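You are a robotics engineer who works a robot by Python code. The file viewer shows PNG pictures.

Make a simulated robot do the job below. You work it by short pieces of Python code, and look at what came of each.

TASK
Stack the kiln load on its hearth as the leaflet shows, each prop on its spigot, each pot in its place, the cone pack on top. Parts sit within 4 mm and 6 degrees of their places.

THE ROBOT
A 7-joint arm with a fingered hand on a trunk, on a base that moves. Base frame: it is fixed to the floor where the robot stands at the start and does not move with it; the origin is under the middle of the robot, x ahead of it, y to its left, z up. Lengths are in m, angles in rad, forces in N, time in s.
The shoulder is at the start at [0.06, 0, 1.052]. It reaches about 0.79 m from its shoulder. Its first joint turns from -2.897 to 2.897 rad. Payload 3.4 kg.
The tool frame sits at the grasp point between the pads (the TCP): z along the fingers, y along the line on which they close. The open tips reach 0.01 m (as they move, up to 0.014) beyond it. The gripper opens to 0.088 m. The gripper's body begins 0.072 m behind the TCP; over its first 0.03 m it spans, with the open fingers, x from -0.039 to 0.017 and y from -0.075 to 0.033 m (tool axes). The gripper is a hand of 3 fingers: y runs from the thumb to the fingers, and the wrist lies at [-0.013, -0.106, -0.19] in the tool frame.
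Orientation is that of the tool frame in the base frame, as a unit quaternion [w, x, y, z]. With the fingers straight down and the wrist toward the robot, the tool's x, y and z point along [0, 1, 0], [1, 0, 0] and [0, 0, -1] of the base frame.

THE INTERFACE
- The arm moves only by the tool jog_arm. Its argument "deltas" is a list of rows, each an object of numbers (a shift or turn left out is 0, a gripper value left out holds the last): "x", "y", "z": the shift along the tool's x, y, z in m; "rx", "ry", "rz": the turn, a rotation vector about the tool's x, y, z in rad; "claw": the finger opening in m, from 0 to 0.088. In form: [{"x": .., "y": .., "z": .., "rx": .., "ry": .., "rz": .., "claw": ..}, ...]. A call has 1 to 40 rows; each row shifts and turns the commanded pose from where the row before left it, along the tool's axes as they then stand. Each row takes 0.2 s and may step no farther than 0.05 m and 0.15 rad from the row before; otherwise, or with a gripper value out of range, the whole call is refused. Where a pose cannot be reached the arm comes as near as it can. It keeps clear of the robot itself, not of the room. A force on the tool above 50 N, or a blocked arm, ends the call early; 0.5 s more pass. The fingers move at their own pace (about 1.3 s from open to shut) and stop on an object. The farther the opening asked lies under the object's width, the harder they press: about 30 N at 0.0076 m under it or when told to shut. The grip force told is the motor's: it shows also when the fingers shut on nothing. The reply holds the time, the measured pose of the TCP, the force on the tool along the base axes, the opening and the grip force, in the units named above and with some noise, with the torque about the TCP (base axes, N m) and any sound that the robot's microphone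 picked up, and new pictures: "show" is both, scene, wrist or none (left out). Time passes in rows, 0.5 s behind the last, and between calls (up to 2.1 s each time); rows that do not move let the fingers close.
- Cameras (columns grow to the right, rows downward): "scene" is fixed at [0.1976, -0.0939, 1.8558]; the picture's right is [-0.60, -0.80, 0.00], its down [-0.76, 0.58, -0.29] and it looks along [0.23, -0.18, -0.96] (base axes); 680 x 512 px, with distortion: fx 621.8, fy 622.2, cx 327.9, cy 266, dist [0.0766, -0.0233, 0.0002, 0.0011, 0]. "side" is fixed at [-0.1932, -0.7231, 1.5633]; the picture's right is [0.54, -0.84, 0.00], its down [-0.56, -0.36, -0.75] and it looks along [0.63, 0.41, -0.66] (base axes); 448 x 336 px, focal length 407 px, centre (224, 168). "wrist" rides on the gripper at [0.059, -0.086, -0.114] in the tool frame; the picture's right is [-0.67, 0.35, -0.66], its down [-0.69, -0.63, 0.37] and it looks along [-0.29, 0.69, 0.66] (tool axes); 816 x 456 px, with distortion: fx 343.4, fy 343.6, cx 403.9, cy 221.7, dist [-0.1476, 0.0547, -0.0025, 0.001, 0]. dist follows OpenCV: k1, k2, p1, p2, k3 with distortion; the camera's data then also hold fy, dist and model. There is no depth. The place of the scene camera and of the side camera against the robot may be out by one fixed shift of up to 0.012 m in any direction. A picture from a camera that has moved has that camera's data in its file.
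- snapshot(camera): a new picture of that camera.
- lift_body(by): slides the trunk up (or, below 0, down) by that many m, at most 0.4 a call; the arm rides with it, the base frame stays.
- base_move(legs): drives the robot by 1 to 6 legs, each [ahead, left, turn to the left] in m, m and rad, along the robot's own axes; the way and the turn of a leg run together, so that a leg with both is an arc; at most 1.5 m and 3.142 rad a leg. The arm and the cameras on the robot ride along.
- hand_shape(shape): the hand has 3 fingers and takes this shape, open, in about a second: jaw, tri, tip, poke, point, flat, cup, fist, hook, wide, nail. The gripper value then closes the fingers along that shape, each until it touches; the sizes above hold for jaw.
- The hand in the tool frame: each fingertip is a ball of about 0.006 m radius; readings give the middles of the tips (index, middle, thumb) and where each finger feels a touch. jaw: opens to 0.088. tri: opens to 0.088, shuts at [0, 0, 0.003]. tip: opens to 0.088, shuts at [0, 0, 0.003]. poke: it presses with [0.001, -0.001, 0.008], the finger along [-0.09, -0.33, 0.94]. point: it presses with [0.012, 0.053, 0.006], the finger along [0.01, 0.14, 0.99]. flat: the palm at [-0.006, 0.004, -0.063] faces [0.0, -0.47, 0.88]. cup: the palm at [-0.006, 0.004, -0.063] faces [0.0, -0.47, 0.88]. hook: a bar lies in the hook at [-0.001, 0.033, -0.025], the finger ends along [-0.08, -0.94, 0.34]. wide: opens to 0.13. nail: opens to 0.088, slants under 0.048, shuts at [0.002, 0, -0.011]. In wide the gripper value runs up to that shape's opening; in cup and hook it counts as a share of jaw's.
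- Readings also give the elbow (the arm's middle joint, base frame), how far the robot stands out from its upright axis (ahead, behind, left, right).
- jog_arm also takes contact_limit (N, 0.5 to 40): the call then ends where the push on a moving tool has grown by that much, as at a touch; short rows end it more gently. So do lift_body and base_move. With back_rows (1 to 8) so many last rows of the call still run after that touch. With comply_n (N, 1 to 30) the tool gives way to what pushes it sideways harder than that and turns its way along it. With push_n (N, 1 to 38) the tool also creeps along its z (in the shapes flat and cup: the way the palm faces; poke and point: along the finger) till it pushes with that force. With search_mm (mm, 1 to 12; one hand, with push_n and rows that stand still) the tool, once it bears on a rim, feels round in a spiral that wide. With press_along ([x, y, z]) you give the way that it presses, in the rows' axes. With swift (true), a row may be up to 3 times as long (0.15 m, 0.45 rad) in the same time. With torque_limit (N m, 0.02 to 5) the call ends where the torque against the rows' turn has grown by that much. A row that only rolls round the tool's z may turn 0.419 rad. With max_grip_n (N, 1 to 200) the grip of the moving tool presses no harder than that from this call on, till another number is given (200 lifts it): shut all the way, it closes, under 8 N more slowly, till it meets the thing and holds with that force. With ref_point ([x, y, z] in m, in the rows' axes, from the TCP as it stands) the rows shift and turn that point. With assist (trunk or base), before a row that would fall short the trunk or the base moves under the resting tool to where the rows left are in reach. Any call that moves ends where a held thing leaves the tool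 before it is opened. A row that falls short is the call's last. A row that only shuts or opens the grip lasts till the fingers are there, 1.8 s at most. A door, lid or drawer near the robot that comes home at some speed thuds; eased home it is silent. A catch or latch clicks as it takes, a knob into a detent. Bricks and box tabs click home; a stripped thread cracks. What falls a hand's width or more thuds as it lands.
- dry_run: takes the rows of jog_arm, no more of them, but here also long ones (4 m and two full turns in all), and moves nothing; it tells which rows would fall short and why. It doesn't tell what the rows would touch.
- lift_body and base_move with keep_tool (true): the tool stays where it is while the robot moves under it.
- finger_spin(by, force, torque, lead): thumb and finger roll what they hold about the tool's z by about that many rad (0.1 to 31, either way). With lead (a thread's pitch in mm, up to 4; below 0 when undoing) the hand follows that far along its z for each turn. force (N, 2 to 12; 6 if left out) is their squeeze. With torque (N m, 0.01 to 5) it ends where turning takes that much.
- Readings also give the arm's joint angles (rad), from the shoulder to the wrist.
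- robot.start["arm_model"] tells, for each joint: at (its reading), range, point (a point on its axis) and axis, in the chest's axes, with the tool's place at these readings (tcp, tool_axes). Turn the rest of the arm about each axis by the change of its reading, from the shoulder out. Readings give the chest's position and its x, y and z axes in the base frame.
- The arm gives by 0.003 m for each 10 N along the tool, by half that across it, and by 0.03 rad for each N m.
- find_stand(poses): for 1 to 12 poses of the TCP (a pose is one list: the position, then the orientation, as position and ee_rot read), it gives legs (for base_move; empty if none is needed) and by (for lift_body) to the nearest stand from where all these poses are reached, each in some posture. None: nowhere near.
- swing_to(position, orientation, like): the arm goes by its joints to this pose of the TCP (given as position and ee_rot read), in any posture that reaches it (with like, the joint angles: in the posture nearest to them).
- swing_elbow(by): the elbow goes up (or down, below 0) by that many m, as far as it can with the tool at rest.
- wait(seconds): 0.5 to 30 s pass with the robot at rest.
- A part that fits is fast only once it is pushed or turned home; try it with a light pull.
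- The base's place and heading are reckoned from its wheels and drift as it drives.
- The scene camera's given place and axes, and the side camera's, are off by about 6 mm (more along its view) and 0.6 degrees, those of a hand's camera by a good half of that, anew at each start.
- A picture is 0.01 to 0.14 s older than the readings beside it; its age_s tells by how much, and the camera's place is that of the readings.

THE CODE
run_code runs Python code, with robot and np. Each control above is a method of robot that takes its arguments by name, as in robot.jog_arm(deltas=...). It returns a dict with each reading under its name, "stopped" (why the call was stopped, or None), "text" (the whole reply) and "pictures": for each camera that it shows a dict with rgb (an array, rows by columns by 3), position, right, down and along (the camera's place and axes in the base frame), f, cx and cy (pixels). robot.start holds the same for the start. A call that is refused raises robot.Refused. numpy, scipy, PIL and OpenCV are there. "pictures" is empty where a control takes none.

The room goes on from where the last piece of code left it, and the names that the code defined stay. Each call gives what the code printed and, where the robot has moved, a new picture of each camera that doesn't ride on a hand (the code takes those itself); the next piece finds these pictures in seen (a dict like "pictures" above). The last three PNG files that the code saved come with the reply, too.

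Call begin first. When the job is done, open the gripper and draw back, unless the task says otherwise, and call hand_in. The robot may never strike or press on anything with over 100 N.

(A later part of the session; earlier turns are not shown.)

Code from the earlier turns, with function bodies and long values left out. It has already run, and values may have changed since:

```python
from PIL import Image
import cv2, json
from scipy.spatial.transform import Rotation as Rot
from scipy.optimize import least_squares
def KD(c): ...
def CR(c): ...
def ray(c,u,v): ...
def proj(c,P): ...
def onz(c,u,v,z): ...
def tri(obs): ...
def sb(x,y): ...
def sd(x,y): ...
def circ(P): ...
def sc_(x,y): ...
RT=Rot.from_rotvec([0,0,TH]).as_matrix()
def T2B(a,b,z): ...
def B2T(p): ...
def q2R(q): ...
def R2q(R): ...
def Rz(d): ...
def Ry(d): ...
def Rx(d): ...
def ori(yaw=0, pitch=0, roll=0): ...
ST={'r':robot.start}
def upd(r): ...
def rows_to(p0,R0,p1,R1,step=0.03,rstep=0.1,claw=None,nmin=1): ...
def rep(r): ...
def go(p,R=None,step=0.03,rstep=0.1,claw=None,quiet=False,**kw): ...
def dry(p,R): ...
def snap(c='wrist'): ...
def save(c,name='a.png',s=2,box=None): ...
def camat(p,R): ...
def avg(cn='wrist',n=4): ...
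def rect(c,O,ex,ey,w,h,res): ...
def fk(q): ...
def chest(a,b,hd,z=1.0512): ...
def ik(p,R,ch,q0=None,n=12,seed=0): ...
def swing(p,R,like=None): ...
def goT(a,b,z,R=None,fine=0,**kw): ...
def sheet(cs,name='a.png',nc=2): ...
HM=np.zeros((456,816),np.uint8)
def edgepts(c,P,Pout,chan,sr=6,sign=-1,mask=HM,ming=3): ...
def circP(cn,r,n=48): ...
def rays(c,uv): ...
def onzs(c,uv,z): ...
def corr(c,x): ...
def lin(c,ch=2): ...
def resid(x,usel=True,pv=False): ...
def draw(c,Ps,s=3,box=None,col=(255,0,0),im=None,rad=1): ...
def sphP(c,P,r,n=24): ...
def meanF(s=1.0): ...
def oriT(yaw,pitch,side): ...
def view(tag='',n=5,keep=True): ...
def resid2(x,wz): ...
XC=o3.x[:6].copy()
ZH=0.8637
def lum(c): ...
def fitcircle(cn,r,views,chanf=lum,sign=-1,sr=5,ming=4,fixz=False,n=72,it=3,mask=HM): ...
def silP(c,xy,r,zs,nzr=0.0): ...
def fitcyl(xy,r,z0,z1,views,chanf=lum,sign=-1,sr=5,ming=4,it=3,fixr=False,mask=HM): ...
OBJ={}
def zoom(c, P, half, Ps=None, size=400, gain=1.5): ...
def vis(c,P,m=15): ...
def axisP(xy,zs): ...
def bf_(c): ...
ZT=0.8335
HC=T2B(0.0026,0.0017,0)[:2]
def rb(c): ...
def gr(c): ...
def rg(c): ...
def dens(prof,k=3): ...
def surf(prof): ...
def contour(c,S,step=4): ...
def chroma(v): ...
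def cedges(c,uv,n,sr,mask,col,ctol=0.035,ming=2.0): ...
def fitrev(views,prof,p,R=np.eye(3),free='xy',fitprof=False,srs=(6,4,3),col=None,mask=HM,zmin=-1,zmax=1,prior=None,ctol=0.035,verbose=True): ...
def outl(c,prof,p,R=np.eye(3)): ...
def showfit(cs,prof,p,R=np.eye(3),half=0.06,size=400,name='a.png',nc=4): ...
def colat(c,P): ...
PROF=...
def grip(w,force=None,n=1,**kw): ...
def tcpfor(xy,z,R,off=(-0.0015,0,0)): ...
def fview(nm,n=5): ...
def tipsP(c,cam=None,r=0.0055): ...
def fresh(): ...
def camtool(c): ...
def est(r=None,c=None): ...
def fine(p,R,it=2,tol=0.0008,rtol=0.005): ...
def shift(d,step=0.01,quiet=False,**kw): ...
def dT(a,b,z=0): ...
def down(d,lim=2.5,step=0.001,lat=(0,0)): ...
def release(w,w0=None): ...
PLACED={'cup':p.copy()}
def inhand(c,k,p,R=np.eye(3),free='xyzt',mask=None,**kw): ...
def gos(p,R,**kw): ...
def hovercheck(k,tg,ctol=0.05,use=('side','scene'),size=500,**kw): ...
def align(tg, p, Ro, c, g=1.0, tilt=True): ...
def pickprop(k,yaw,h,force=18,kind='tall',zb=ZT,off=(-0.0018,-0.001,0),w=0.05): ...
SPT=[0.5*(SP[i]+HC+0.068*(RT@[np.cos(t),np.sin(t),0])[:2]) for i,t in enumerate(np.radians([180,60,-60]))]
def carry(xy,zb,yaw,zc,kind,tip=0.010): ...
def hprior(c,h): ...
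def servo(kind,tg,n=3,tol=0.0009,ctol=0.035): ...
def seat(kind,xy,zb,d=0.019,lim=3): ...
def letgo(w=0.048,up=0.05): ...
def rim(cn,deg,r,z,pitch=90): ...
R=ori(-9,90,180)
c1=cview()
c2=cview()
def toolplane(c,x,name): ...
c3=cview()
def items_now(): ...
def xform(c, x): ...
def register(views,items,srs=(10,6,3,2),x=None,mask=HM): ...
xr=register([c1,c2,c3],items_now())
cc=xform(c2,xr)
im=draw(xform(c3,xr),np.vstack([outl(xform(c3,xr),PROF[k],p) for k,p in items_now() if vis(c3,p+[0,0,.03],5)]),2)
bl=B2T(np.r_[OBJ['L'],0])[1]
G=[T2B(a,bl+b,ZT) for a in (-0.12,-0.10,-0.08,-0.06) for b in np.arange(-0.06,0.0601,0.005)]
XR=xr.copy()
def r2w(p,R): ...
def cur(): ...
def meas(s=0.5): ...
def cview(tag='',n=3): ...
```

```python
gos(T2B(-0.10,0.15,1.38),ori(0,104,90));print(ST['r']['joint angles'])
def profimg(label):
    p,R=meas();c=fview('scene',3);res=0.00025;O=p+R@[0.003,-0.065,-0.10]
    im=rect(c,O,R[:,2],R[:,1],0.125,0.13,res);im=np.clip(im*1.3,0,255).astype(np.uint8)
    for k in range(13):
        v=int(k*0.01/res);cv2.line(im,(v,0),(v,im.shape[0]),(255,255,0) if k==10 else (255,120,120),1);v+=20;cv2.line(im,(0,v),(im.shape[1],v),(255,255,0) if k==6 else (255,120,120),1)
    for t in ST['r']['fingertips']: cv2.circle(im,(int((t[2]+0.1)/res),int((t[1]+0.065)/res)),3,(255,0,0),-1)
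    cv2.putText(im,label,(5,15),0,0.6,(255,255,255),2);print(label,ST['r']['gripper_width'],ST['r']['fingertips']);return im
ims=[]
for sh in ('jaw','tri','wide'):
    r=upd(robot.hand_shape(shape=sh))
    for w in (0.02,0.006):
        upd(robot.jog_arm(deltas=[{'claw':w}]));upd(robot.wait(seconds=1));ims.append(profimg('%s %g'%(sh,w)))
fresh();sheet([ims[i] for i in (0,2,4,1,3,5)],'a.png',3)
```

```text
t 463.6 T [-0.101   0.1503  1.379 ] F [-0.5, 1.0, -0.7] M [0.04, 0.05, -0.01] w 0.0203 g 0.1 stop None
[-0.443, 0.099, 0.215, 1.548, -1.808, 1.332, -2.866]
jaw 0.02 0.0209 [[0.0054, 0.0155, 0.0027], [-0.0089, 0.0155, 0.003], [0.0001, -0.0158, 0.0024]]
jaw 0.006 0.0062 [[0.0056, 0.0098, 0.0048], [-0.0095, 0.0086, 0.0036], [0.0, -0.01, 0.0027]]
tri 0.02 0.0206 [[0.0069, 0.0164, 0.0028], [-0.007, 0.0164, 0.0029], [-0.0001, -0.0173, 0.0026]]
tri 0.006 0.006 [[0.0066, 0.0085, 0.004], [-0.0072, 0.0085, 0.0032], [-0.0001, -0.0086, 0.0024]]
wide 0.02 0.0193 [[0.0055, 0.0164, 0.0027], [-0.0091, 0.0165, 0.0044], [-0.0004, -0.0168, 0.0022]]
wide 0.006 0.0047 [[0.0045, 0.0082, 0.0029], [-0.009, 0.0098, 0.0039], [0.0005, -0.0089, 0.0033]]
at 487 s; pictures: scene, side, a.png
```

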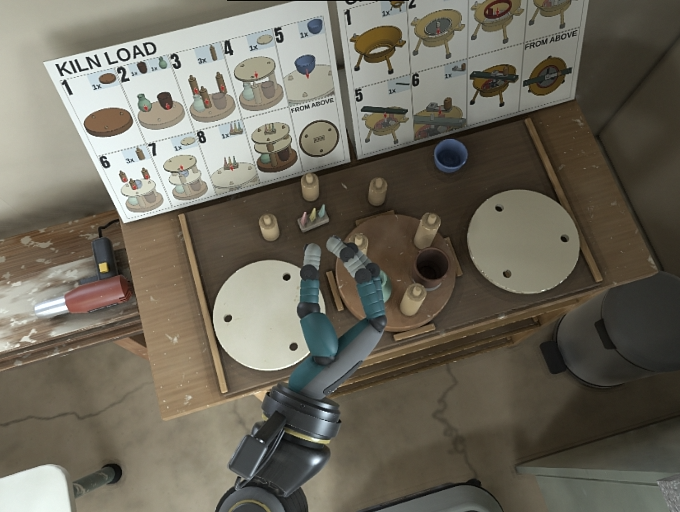

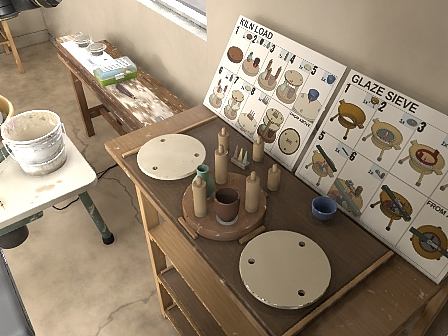

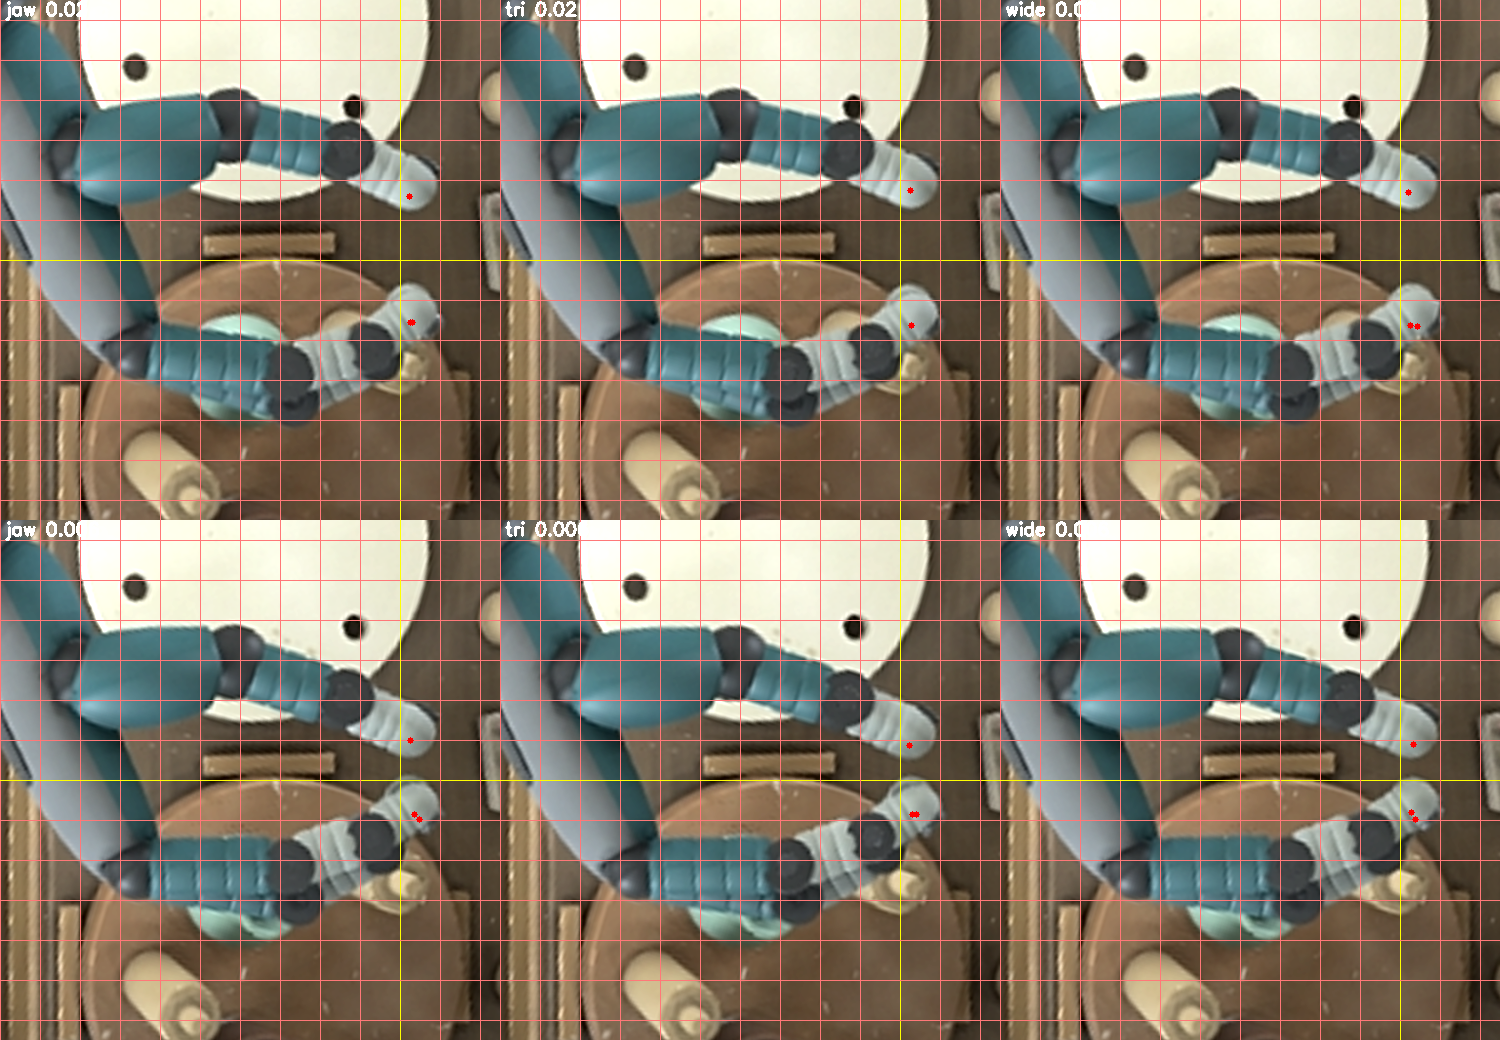

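```python
upd(robot.hand_shape(shape='jaw'));grip(0.028);meas()
gos(T2B(-0.15,0.2,1.2),ori(-9,90,180))
def rim(cn,deg,r,z,pitch=90,lat=0.0):
    t=np.radians(deg);R=ori(-deg,pitch,180);return np.r_[cn[:2],z]+dT(-r*np.cos(t),r*np.sin(t))+R[:,0]*lat,R
p,R=rim(OBJ['L'],8,0.125,0.95,60,0.001);gos(p,R);print(ST['r']['joint angles'])
p,R=rim(OBJ['L'],8,0.118,0.8637,60,0.001);gos(p,R,step=0.01,contact_limit=3);fine(p,R)
print(ST['r']['joint angles'],ST['r']['fingertips'])
c=cview();register([c],items_now()[-2:-1]+items_now()[:5],srs=(4,3,2),mask=None)
fresh();save(c,'a.png',2);sheet([zoom(fview('side'),p,0.08,None,800,1.0)],'b.png',1)
```

```text
t 489.5 T [-0.101   0.1505  1.379 ] F [-0.1, 0.1, 0.0] M [0.0, -0.02, 0.03] w 0.0268 g 0.1 stop None
tips [[0.005, 0.0185, 0.0031], [-0.009, 0.0199, 0.003], [-0.0009, -0.0206, 0.0025]] []
t 493.8 T [-0.1491  0.2021  1.1993] F [-0.7, 0.2, 0.4] M [-0.01, 0.0, 0.03] w 0.0268 g 0.0 stop None
t 496.6 T [-0.1316  0.2415  0.9485] F [-0.2, 0.5, 0.0] M [0.03, -0.01, -0.02] w 0.0268 g 0.0 stop None
[-0.379, 0.424, 0.274, 1.754, -0.576, 0.757, -2.011]
t 501.0 T [-0.127   0.2433  0.8644] F [0.5, -1.3, 0.1] M [-0.02, 0.02, 0.0] w 0.0268 g 0.1 stop None
fine 2 err mm [ 0.9 -0.5 -0.1] mrad [-4.1 -1.9 -1.9] F [-0.39 -0.17 -0.06]
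[-0.438, 0.611, 0.192, 1.77, -0.714, 0.572, -1.861] [[0.0049, 0.0201, 0.0029], [-0.009, 0.0199, 0.003], [-0.0009, -0.0206, 0.0025]]
reg T mm [4.9 0.2 0.6] deg 1.11 n 281 med 0.45
at 505 s; pictures: scene, side, a.png, b.png
```

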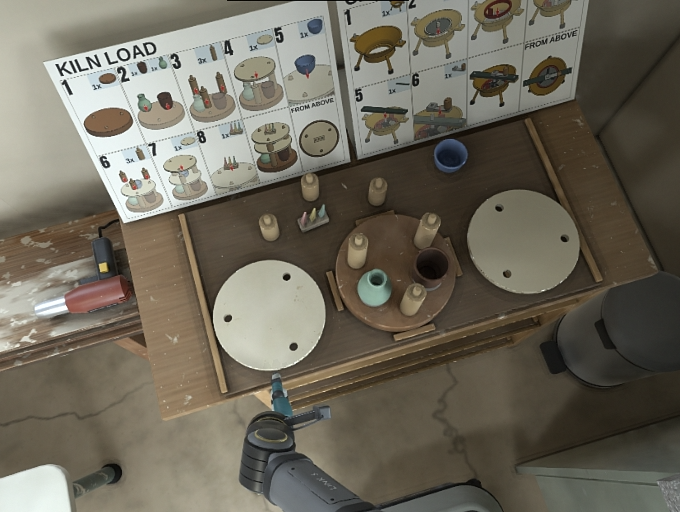

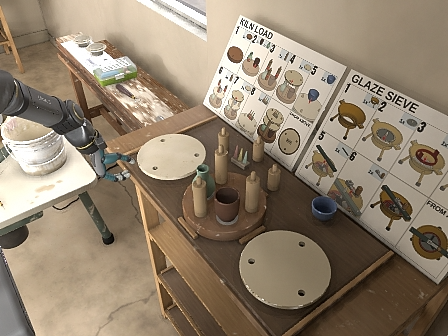

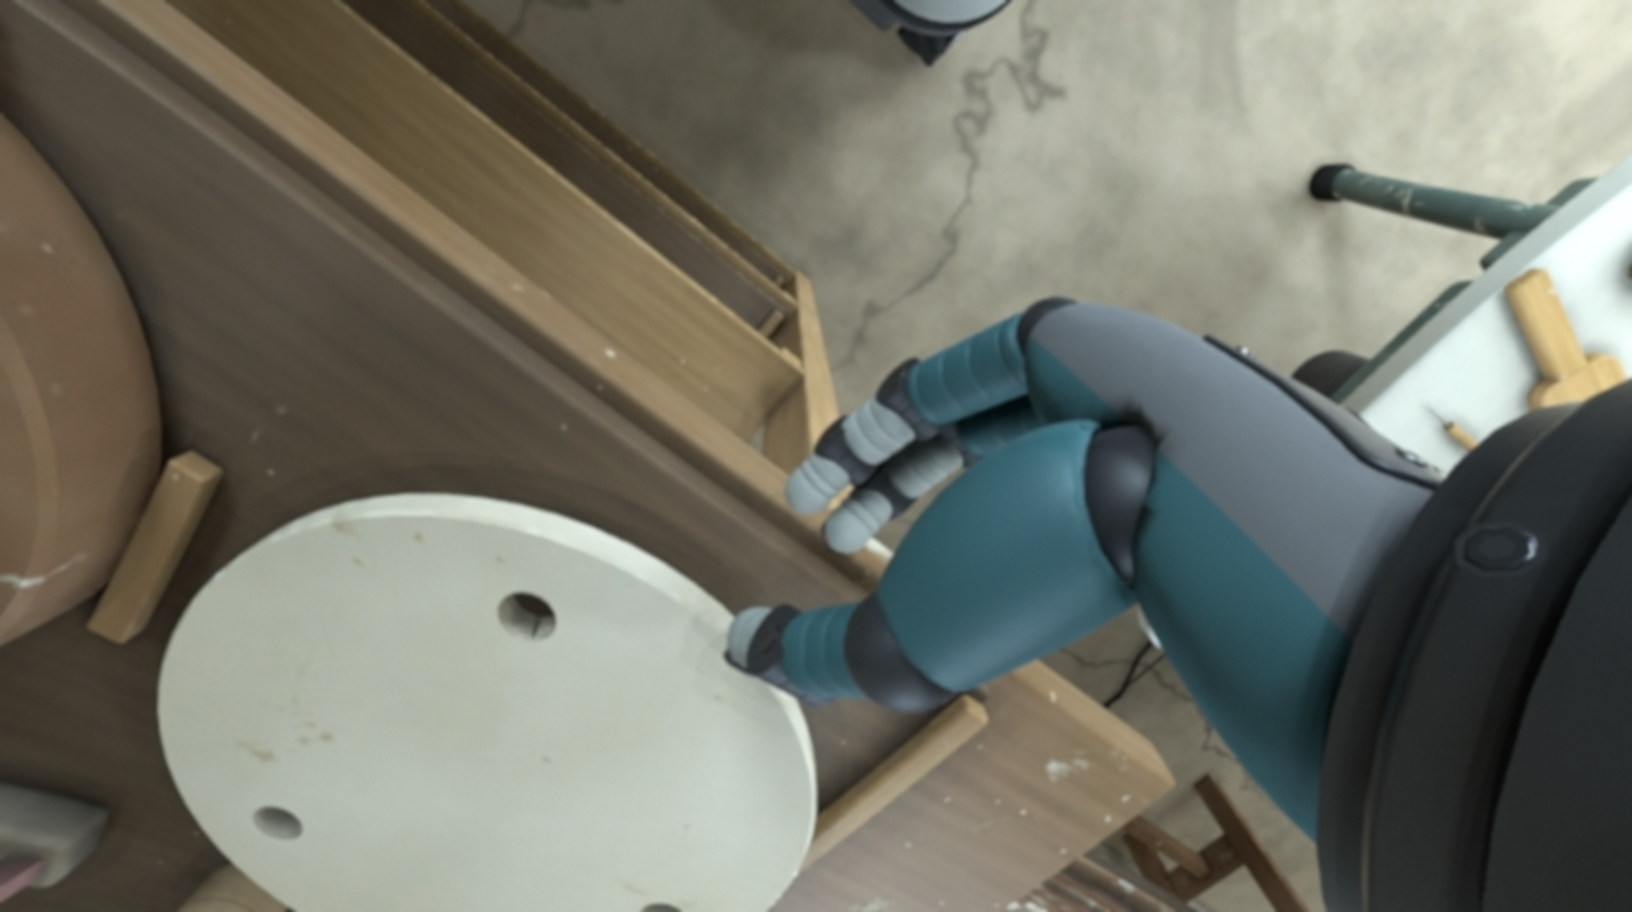

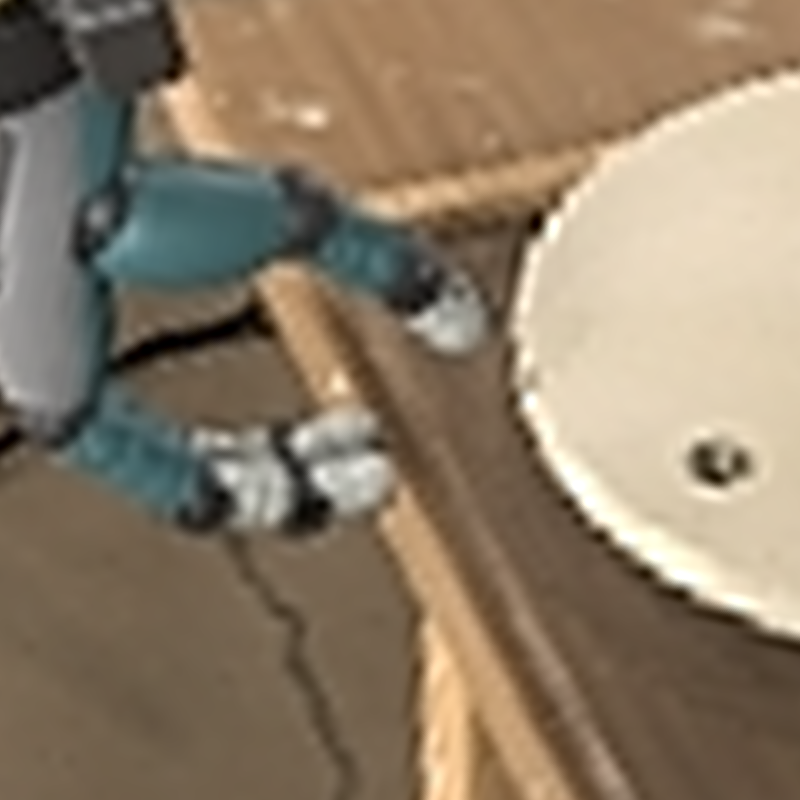

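```python
p,R=rim(OBJ['L'],8,0.0666,0.8637,60,0.001)
r=go(p,R,step=0.003,contact_limit=2.5);meas(1);print(B2T(cur()[0]),B2T(p),ST['F'],ST['r'].get('touch'))
c=cview();fresh();save(c,'a.png',2);sheet([zoom(fview('side'),p,0.08,None,800,1.0)],'b.png',1)
```

```text
t 509.1 T [-0.0752  0.2321  0.8628] F [-0.5, 0.6, 1.2] M [0.06, 0.05, -0.01] w 0.0268 g 0.0 stop None
[-0.0749  0.2308  0.8638] [-0.0752  0.232   0.8637] [-0.17  0.35  1.7 ] [None, [-0.0093, 0.0373, -0.0021], None]
at 511 s; pictures: scene, side, a.png, b.png
```

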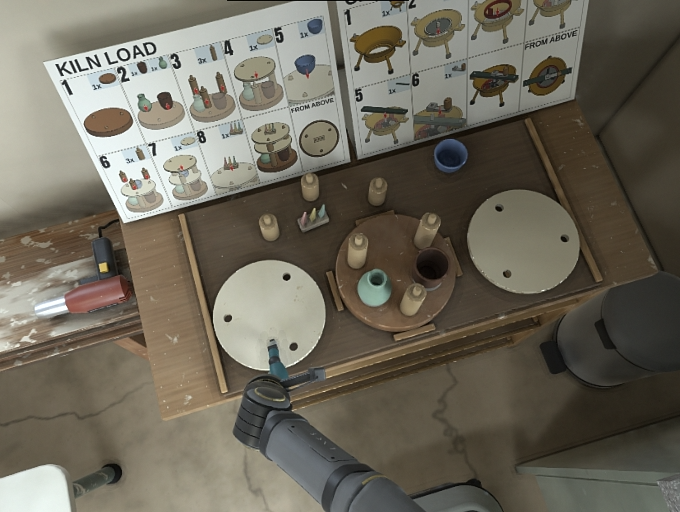

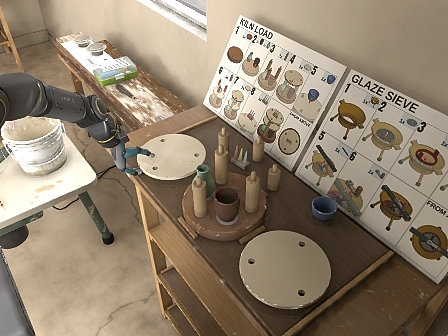

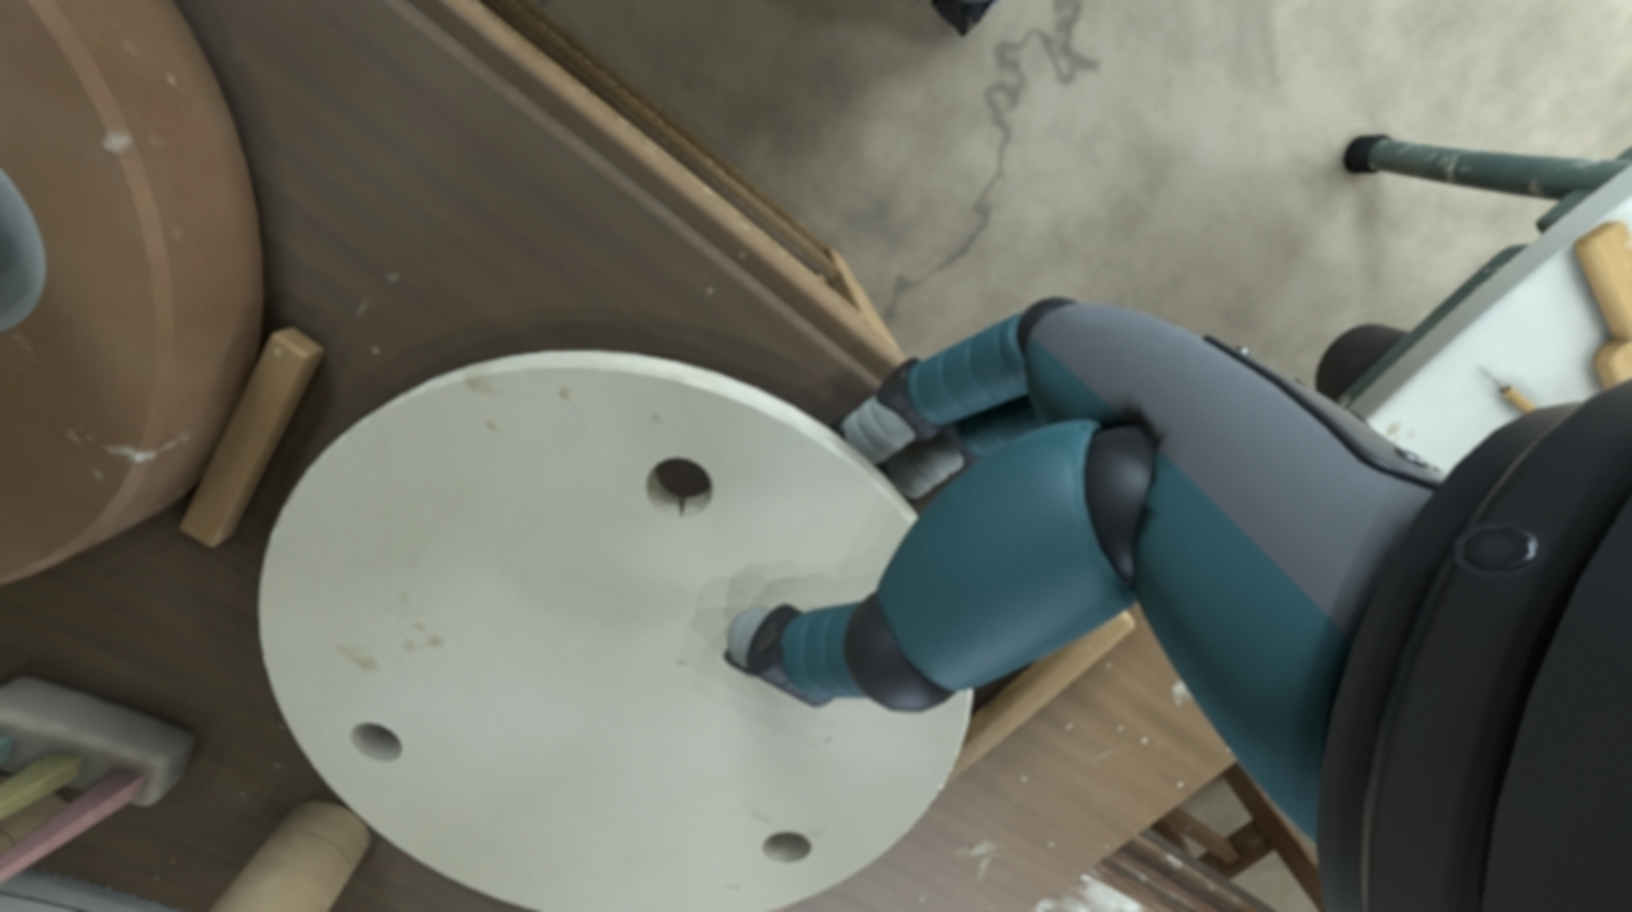

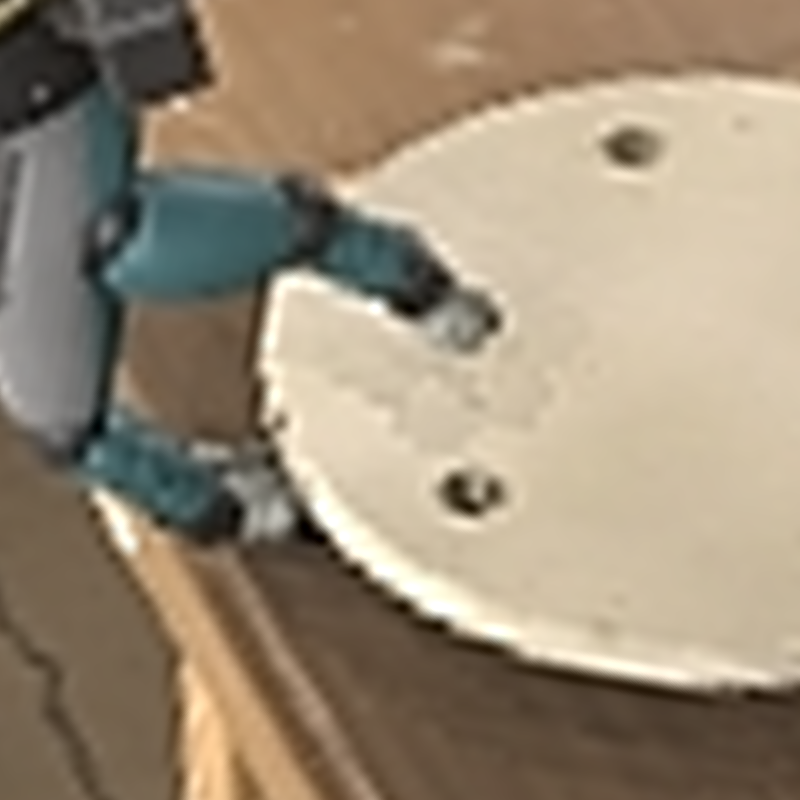

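```python
for i in range(4):
    shift([0,0,0.002],quiet=True);meas(3);print(B2T(cur()[0]),ST['F'],ST['M'],ST['r'].get('touch'))
```

```text
[-0.0749  0.2312  0.8653] [-0.27  0.05 -1.07] [-0.01 -0.02  0.02] [[0.0054, 0.0233, -0.0143], None, None]
[-0.0745  0.2319  0.8672] [-0.38 -0.02 -2.14] [-0.03 -0.05  0.02] [[0.006, 0.0228, -0.0145], None, None]
[-0.0743  0.2323  0.8683] [ 0.05  0.3  -2.07] [0.01 0.02 0.02] [[0.0056, 0.0229, -0.0142], None, None]
[-0.0735  0.2315  0.8704] [-0.21  0.02 -2.01] [-0.02 -0.06  0.  ] [[0.0069, 0.0234, -0.0141], None, None]
at 526 s; pictures: scene, side
```

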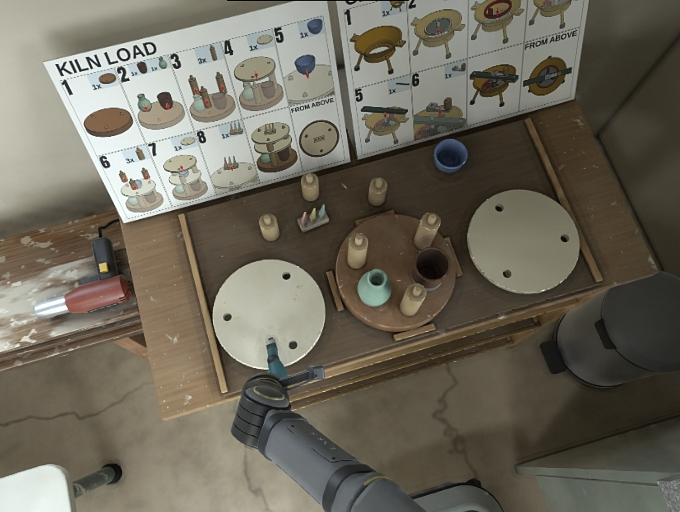

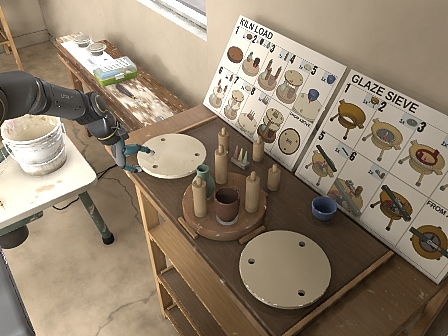

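```python
shift([0,0,-0.005],step=0.002);meas()
grip(0.0,10);grip(0.0,10);meas(1.5);print(ST['F'],ST['M'])
r=shift(dT(-0.030,0),step=0.002,contact_limit=10);meas(1.5);print(B2T(cur()[0]),ST['F'],ST['M'],ST['r']['fingertips'],ST['r'].get('touch'))
c=cview();fresh();save(c,'a.png',2);sheet([zoom(fview('side'),np.r_[OBJ['L'],0.86]+dT(-0.04,0),0.13,None,800,1.0),zoom(fview('scene'),np.r_[OBJ['L'],0.86]+dT(-0.04,0),0.13,None,800,1.0)],'b.png',2)
```

```text
t 526.4 T [-0.0743  0.2335  0.8677] F [0.2, -0.4, -1.4] M [0.0, -0.04, 0.01] w 0.0274 g 0.0 stop None
t 529.5 T [-0.0754  0.2327  0.8661] F [1.9, -0.8, -0.5] M [-0.06, -0.06, -0.03] w 0.0154 g 9.9 stop None
tips [[0.0044, 0.0191, 0.0014], [-0.0102, 0.0182, 0.0029], [0.0013, -0.0021, 0.0008]] [('touch', [[0.0056, 0.024, -0.0138], [-0.0101, 0.0144, 0.0009], [0.0009, 0.0016, 0.003]])]
t 529.7 T [-0.0755  0.2327  0.8661] F [1.6, -0.2, -0.6] M [-0.07, -0.05, -0.01] w 0.0154 g 10.0 stop None
tips [[0.0044, 0.0191, 0.0014], [-0.0102, 0.0182, 0.0029], [0.0013, -0.0021, 0.0008]] [('touch', [[0.0063, 0.0232, -0.0143], [-0.0096, 0.0141, 0.0012], [0.0013, 0.0022, 0.0031]])]
[ 1.41 -0.92 -0.1 ] [-0.04 -0.09 -0.01]
t 534.9 T [-0.1042  0.2323  0.868 ] F [1.6, -0.4, -0.4] M [-0.05, -0.08, -0.01] w 0.0155 g 9.5 stop None
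[-0.1045  0.2316  0.8683] [ 0.96 -0.21 -0.85] [-0.04 -0.11 -0.01] [[0.0044, 0.0191, 0.0014], [-0.0093, 0.0184, 0.0027], [0.0006, -0.0015, 0.0006]] [[0.0058, 0.0153, -0.0004], [-0.0087, 0.0139, 0.002], [0.0011, 0.0023, 0.003]]
at 537 s; pictures: scene, side, a.png, b.png
```

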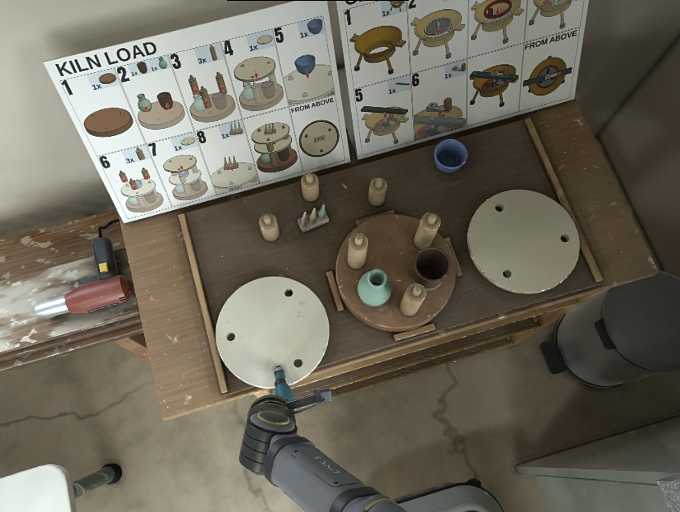

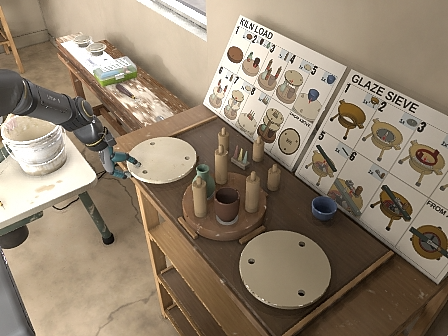

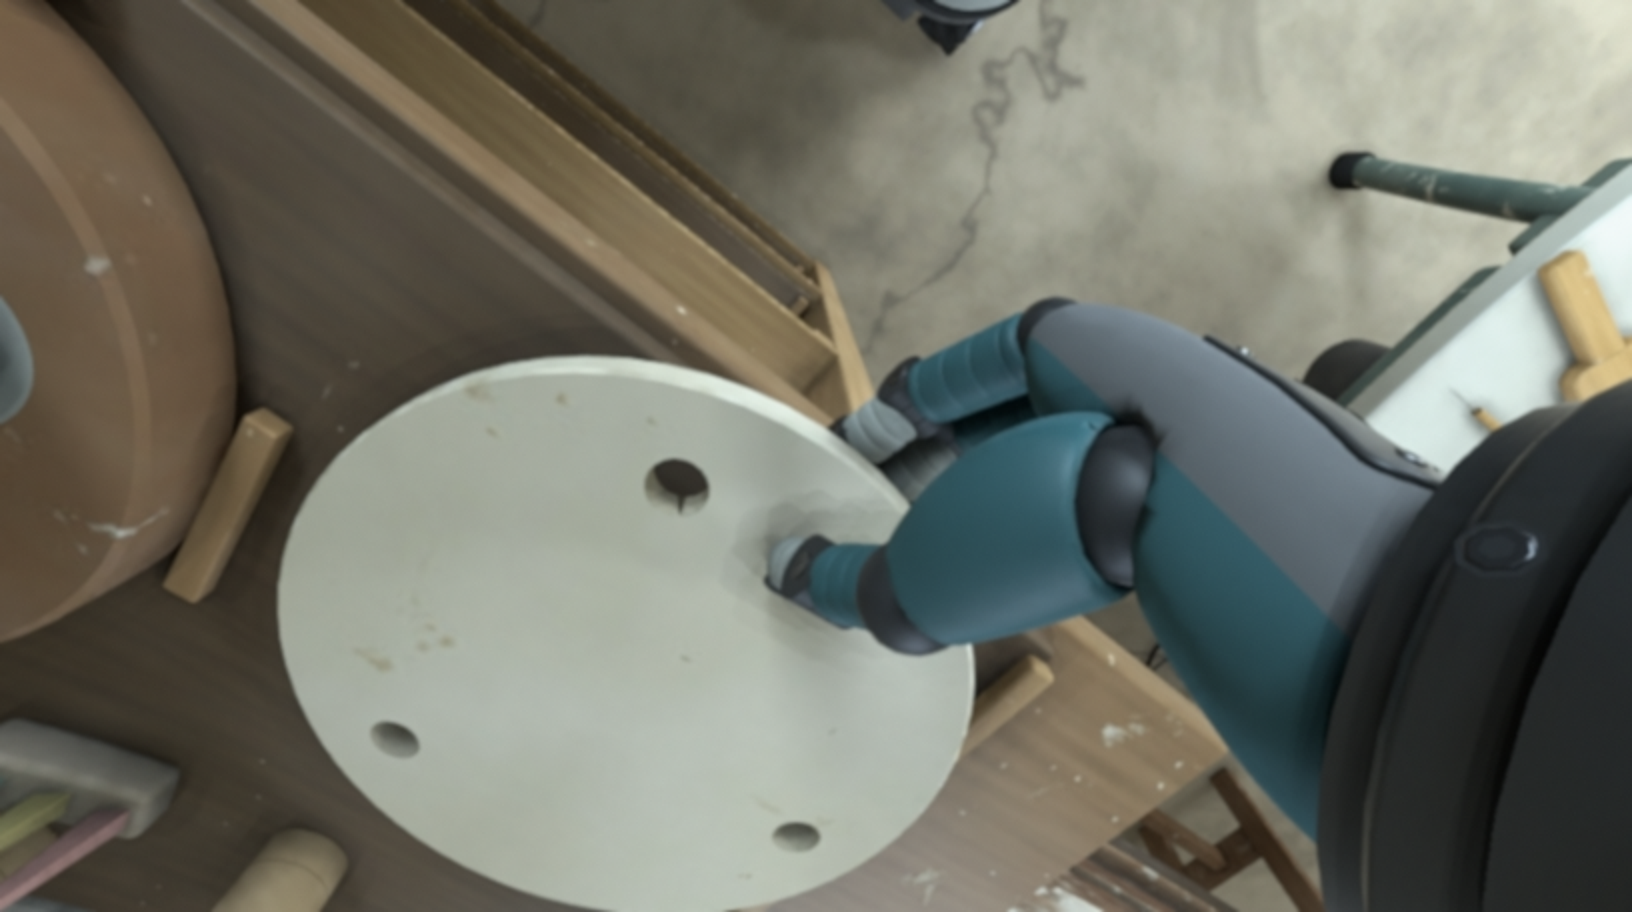

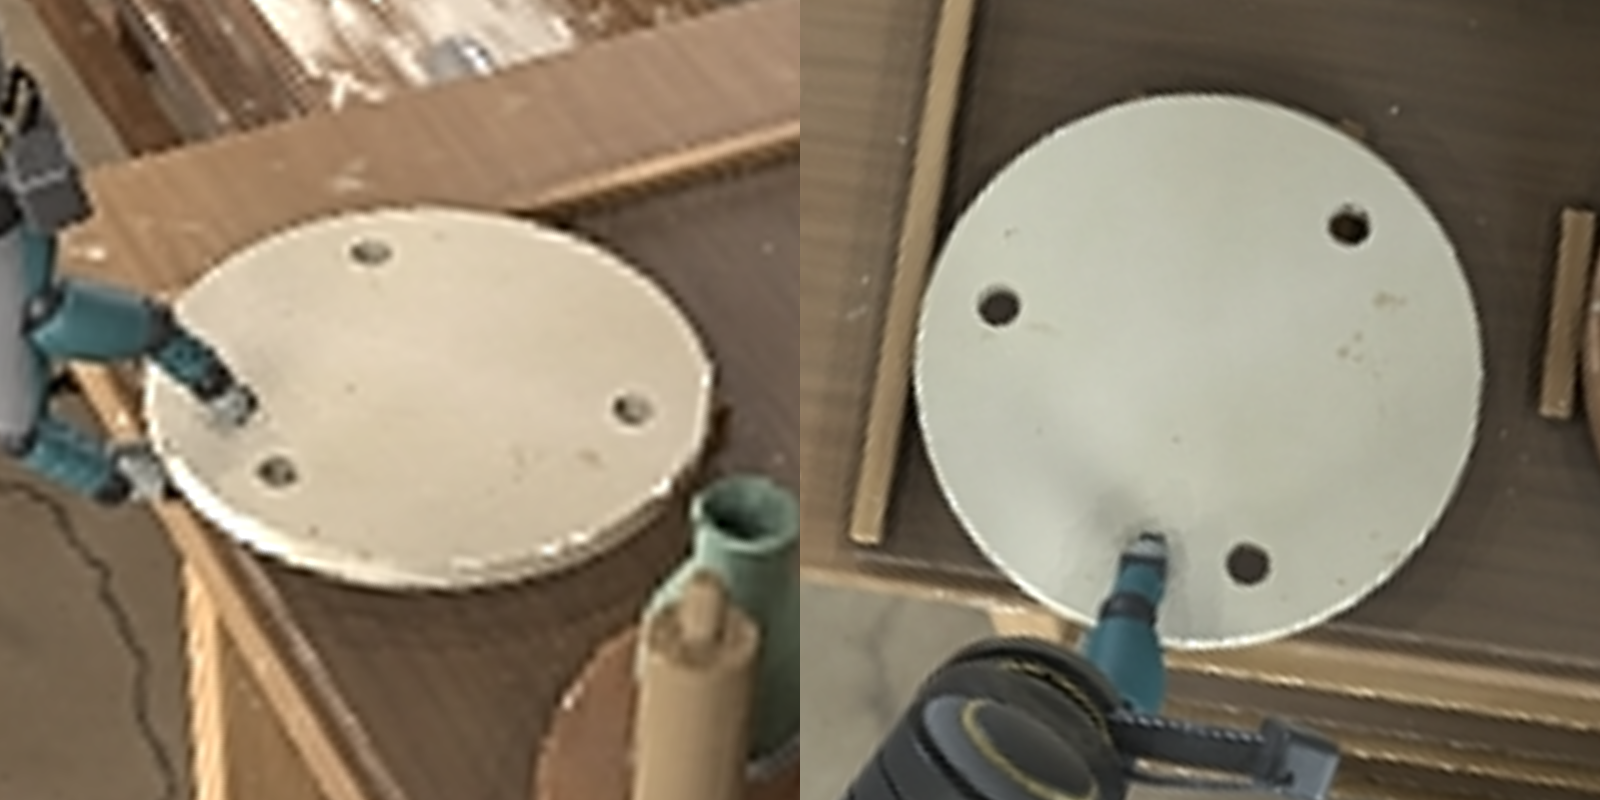

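```python
HANG=np.radians([0,120,240])
def shelfholes(p,R): return p+np.c_[0.068*np.cos(HANG),0.068*np.sin(HANG),np.full(3,0.01)]@R.T
def shelfR(deg): return RT@Rz(180-deg)   # first hole 'deg' left of the front
def fitshelf(views,p,R,srs=(8,5,3,2),holes=True,verbose=True,fixflat=False):
    p=np.array(p,float);R=R.copy();S=surf(dens(PROF['shelf']));SL=S.reshape(-1,3)
    t=np.arange(24)*2*np.pi/24;ring=np.c_[np.cos(t),np.sin(t),0*t]
    hl=shelfholes(np.zeros(3),np.eye(3))
    for sr0 in srs:
        obs=[]
        for c in views:
            wr=c['rgb'].shape[1]==816;sr=sr0*(1.5 if wr else 0.7)+0.5
            Sw=S@R.T+p;Q=(Sw.reshape(-1,3)-c['position'])@CR(c).T
            if Q[:,2].min()<0.01: continue
            ct=contour(c,Sw,6 if wr else 3)
            if ct is not None:
                idx,n,uv=ct;L=SL[idx];uv2=proj(c,L@R.T+p)
                ok,e=cedges(c,uv,n,sr,HM2 if wr else None,None,ming=4)
                # inside must be bright shelf
                ii=np.clip((e-2.5*n).round().astype(int),0,np.array(c['rgb'].shape[1::-1])-1);v=c['rgb'][ii[:,1],ii[:,0]].astype(float);ch=chroma(v)
                ok&=(np.abs(ch[:,0]-ch[:,1])<0.03)&(ch[:,1]-ch[:,2]>0.008)&(ch[:,1]-ch[:,2]<0.07)&(v.sum(1)>220)
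                e=e+(uv2-uv)*0
                if ok.sum()>3: obs.append((c,L[ok],n[ok],e[ok],1.0))
            if holes:
                for h in hl:
                    Pw=(h+0.0068*ring)@R.T+p;vd=c['position']-Pw.mean(0)
                    if vd@R[:,2]/np.linalg.norm(vd)<0.3: continue
                    uv=proj(c,Pw);n=proj(c,(h+0.0078*ring)@R.T+p)-uv;n/=np.linalg.norm(n,axis=1)[:,None]
                    ok,e=cedges(c,uv,n,min(sr,3.5),HM2 if wr else None,None,ming=6)
                    ii=np.clip((e+2.5*n).round().astype(int),0,np.array(c['rgb'].shape[1::-1])-1);v=c['rgb'][ii[:,1],ii[:,0]].astype(float);ch=chroma(v)
                    ok&=(np.abs(ch[:,0]-ch[:,1])<0.03)&(ch[:,1]-ch[:,2]>0.008)&(v.sum(1)>220)
                    if ok.sum()>8: obs.append((c,(h+0.0068*ring)[ok],n[ok],e[ok],1.0))
        def un(y):
            if fixflat: y=y*[1,1,0,0,0,1]
            return p+y[:3],Rot.from_rotvec(y[3:]).as_matrix()@R
        def f(y):
            pp,RR=un(y);return np.concatenate([((proj(c,L@RR.T+pp)-e)*n).sum(1)*w for c,L,n,e,w in obs]+[y*[30,30,30,3,3,3]])
        o=least_squares(f,np.zeros(6),loss='cauchy',f_scale=0.5,x_scale=[.001]*3+[.01]*3);p,R=un(o.x)
    d=RT.T@R[:,0]
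    if verbose: print('shelf T',B2T(p),'normal',(RT.T@R[:,2]).round(3),'hole deg',round(np.degrees(np.arctan2(d[1],-d[0])),1),'n',[len(x[1]) for x in obs],'med',round(float(np.median(np.abs(o.fun))),2))
    return p,R
HM2=np.zeros((456,816),np.uint8)
cv2.fillPoly(HM2,[np.array([(362,300),(375,262),(440,255),(415,235),(410,205),(425,180),(510,145),(545,145),(620,165),(725,225),(770,197),(816,185),(816,456),(655,456),(650,420),(600,370),(562,315),(475,360),(400,350),(362,335)])],1)
def showshelf(cs,p,R,extra=None,half=0.125,size=660,name='a.png'):
    t=np.arange(16)*2*np.pi/16;ring=np.c_[np.cos(t),np.sin(t),0*t]*0.0068@R.T
    H=np.vstack([h+ring for h in shelfholes(p,R)])
    ims=[]
    for c in cs:
        try: o=outl(c,PROF['shelf'],p,R)
        except Exception: o=circP(p,0.092)
        ims.append(zoom(c,p,half,[(o,(255,0,0)),(H,(255,0,0))]+([(extra,(0,0,255))] if extra is not None else []),size,1.0))
    sheet(ims,name,len(ims))
def allviews(): return [cview(),fview('scene'),fview('side')]
shift(dT(-0.003,0,-0.002),step=0.002);meas()
release(0.027,0.012);meas(1);print(ST['F'],ST['r'].get('touch'))
cs=allviews()
SP_,SR_=fitshelf(cs,np.r_[OBJ['L'],ZH-0.01]+dT(-0.033,0),shelfR(-20))
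fresh();showshelf(cs,SP_,SR_)
```

```text
t 537.6 T [-0.108   0.2332  0.8659] F [1.2, -0.6, 0.8] M [-0.1, -0.09, 0.04] w 0.0147 g 10.0 stop None
t 540.4 T [-0.1085  0.2332  0.8653] F [-1.0, 0.3, -1.7] M [-0.01, -0.02, 0.04] w 0.0275 g 0.1 stop None
[[0.0045, 0.0194, 0.0039], [-0.0102, 0.0196, 0.0042], [-0.0006, -0.0192, 0.0021]] [[0.0062, 0.0227, -0.0122], [-0.0105, 0.0141, 0.0008], None]
[-0.44  0.33 -2.26] [[0.0071, 0.0228, -0.0121], [-0.0095, 0.0148, 0.0006], None]
shelf T [-0.0407  0.2266  0.8534] normal [ 0.001 -0.002  1.   ] hole deg -21.7 n [201, 21, 24, 24, 206, 24, 24, 24, 105, 24, 24, 23] med 0.22
at 542 s; pictures: scene, side, a.png
```

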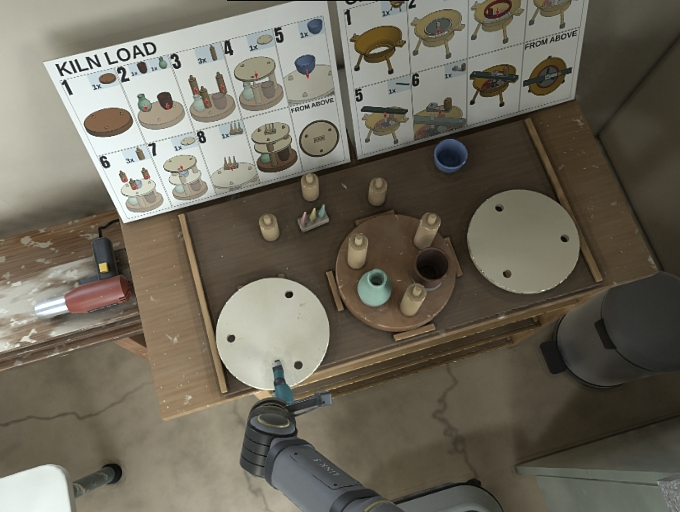

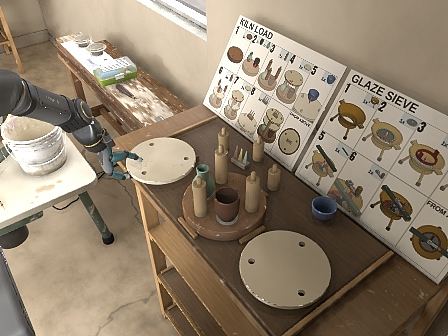

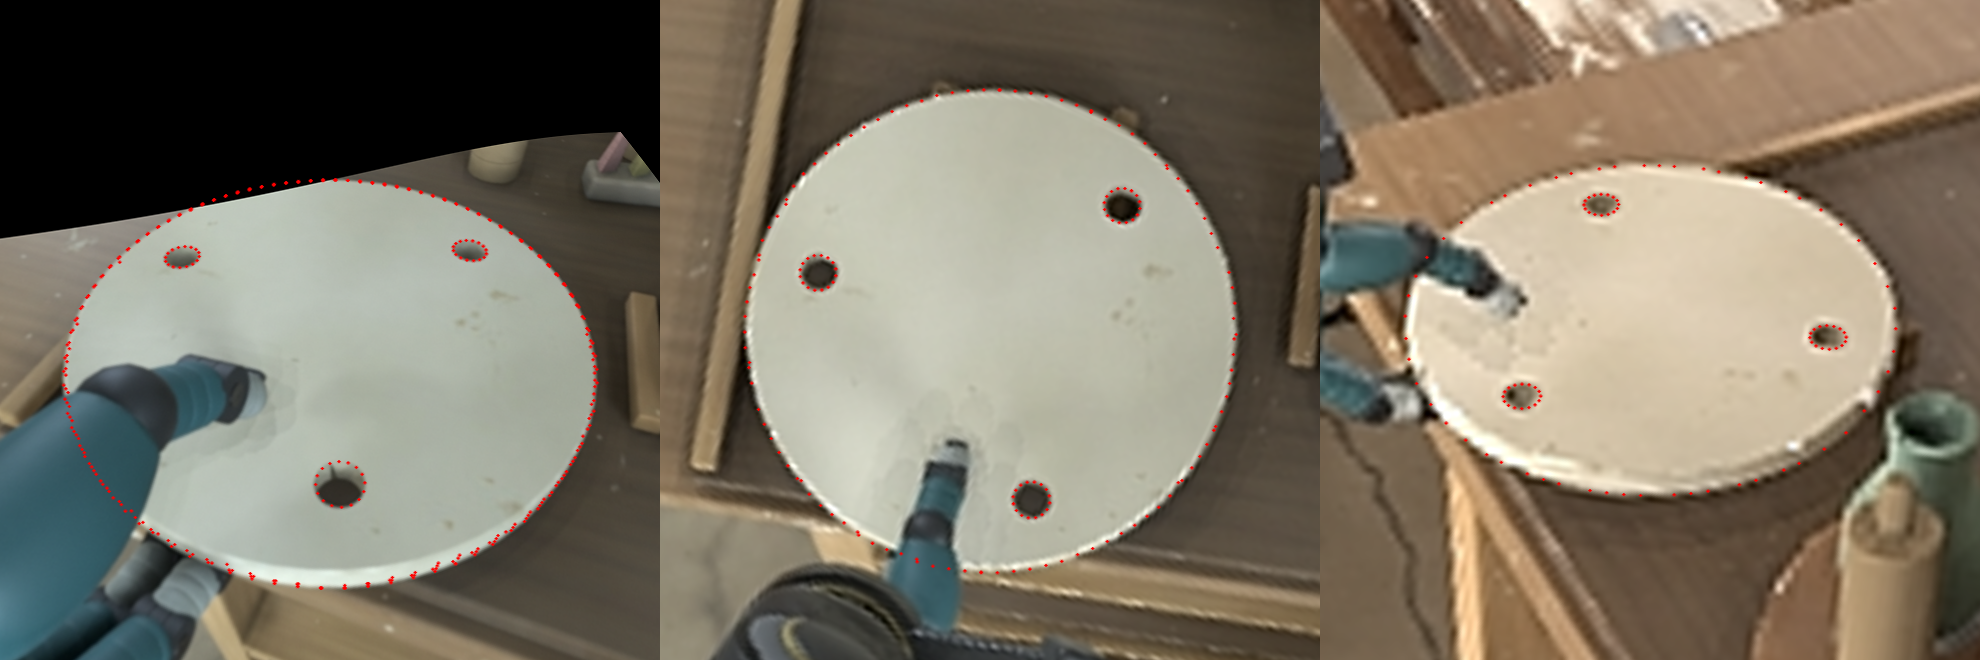

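```python
shift([0,0,-0.0025],step=0.002);meas(1);print(ST['F'],ST['r'].get('touch'))
shift(dT(-0.045,0.006),step=0.004,contact_limit=3);meas()
p,R=rim(SP_,7.5,0.112,0.860,72,0.0015);gos(p,R,claw=0.018,step=0.005,rstep=0.05,contact_limit=3);fine(p,R);print(ST['r']['fingertips'])
cs=allviews();SP_,SR_=fitshelf(cs,SP_,SR_,srs=(3,2))
p,R=rim(SP_,7.5,0.0655,0.860,72,0.0015)
r=go(p,R,step=0.003,contact_limit=2.5);meas(1);print(B2T(cur()[0]),B2T(p),ST['F'],ST['r'].get('touch'))
cs=allviews();SP_,SR_=fitshelf(cs,SP_,SR_,srs=(3,2))
def shelf_in_tool(c,p,R):
    m=p+R[:,2]*0.005;l=c['R'].T@(m-c['tcp']);n=c['R'].T@R[:,2]
    tl=R.T@(c['tcp']-m)
    print('centre in tool',l,'normal in tool',n.round(3),'sag deg',round(np.degrees(np.arctan2(n[2],-n[1])),1),'| tcp r',round(np.hypot(*tl[:2]),4),'deg from hole',round(-np.degrees(np.arctan2(tl[1],tl[0])),1),'h',round(tl[2],4))
shelf_in_tool(cs[0],SP_,SR_)
fresh();showshelf(cs,SP_,SR_)
```

```text
t 542.8 T [-0.1094  0.2333  0.8642] F [0.4, 0.3, -2.3] M [-0.02, -0.01, -0.04] w 0.0284 g 0.1 stop None
[ 0.06  0.14 -0.86] None
t 547.4 T [-0.153   0.239   0.8634] F [0.1, 0.3, 0.3] M [-0.03, -0.01, 0.01] w 0.0284 g 0.1 stop None
t 549.7 T [-0.151   0.2411  0.8583] F [0.5, 0.3, 0.2] M [0.01, -0.01, 0.03] w 0.0181 g 0.0 stop None
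fine 2 err mm [ 0.  -0.2  0.6] mrad [-3.7 -4.2 -4.1] F [-0.33  0.21 -0.58]
[[0.005, 0.0149, 0.0037], [-0.0088, 0.0153, 0.003], [0.0003, -0.0153, 0.0019]]
shelf T [-0.0403  0.2262  0.8532] normal [-0.003 -0.001  1.   ] hole deg -21.7 n [218, 24, 24, 24, 214, 24, 24, 24, 107, 24, 24, 23] med 0.23
t 556.9 T [-0.1048  0.2346  0.8607] F [-1.4, 0.1, -0.7] M [-0.01, 0.03, 0.0] w 0.0181 g 0.0 stop None
[-0.1047  0.2336  0.8608] [-0.1055  0.2332  0.86  ] [-0.27  0.29  0.33] [None, [-0.01, 0.0289, 0.0009], None]
shelf T [-0.0397  0.2262  0.8539] normal [-0.     0.001  1.   ] hole deg -21.7 n [232, 22, 24, 24, 208, 24, 24, 24, 102, 24, 24, 22] med 0.21
centre in tool [-0.0009 -0.0181  0.0623] normal in tool [ 0.002 -0.952 -0.306] sag deg -17.8 | tcp r 0.0649 deg from hole 28.7 h 0.0018
at 558 s; pictures: scene, side, a.png
```

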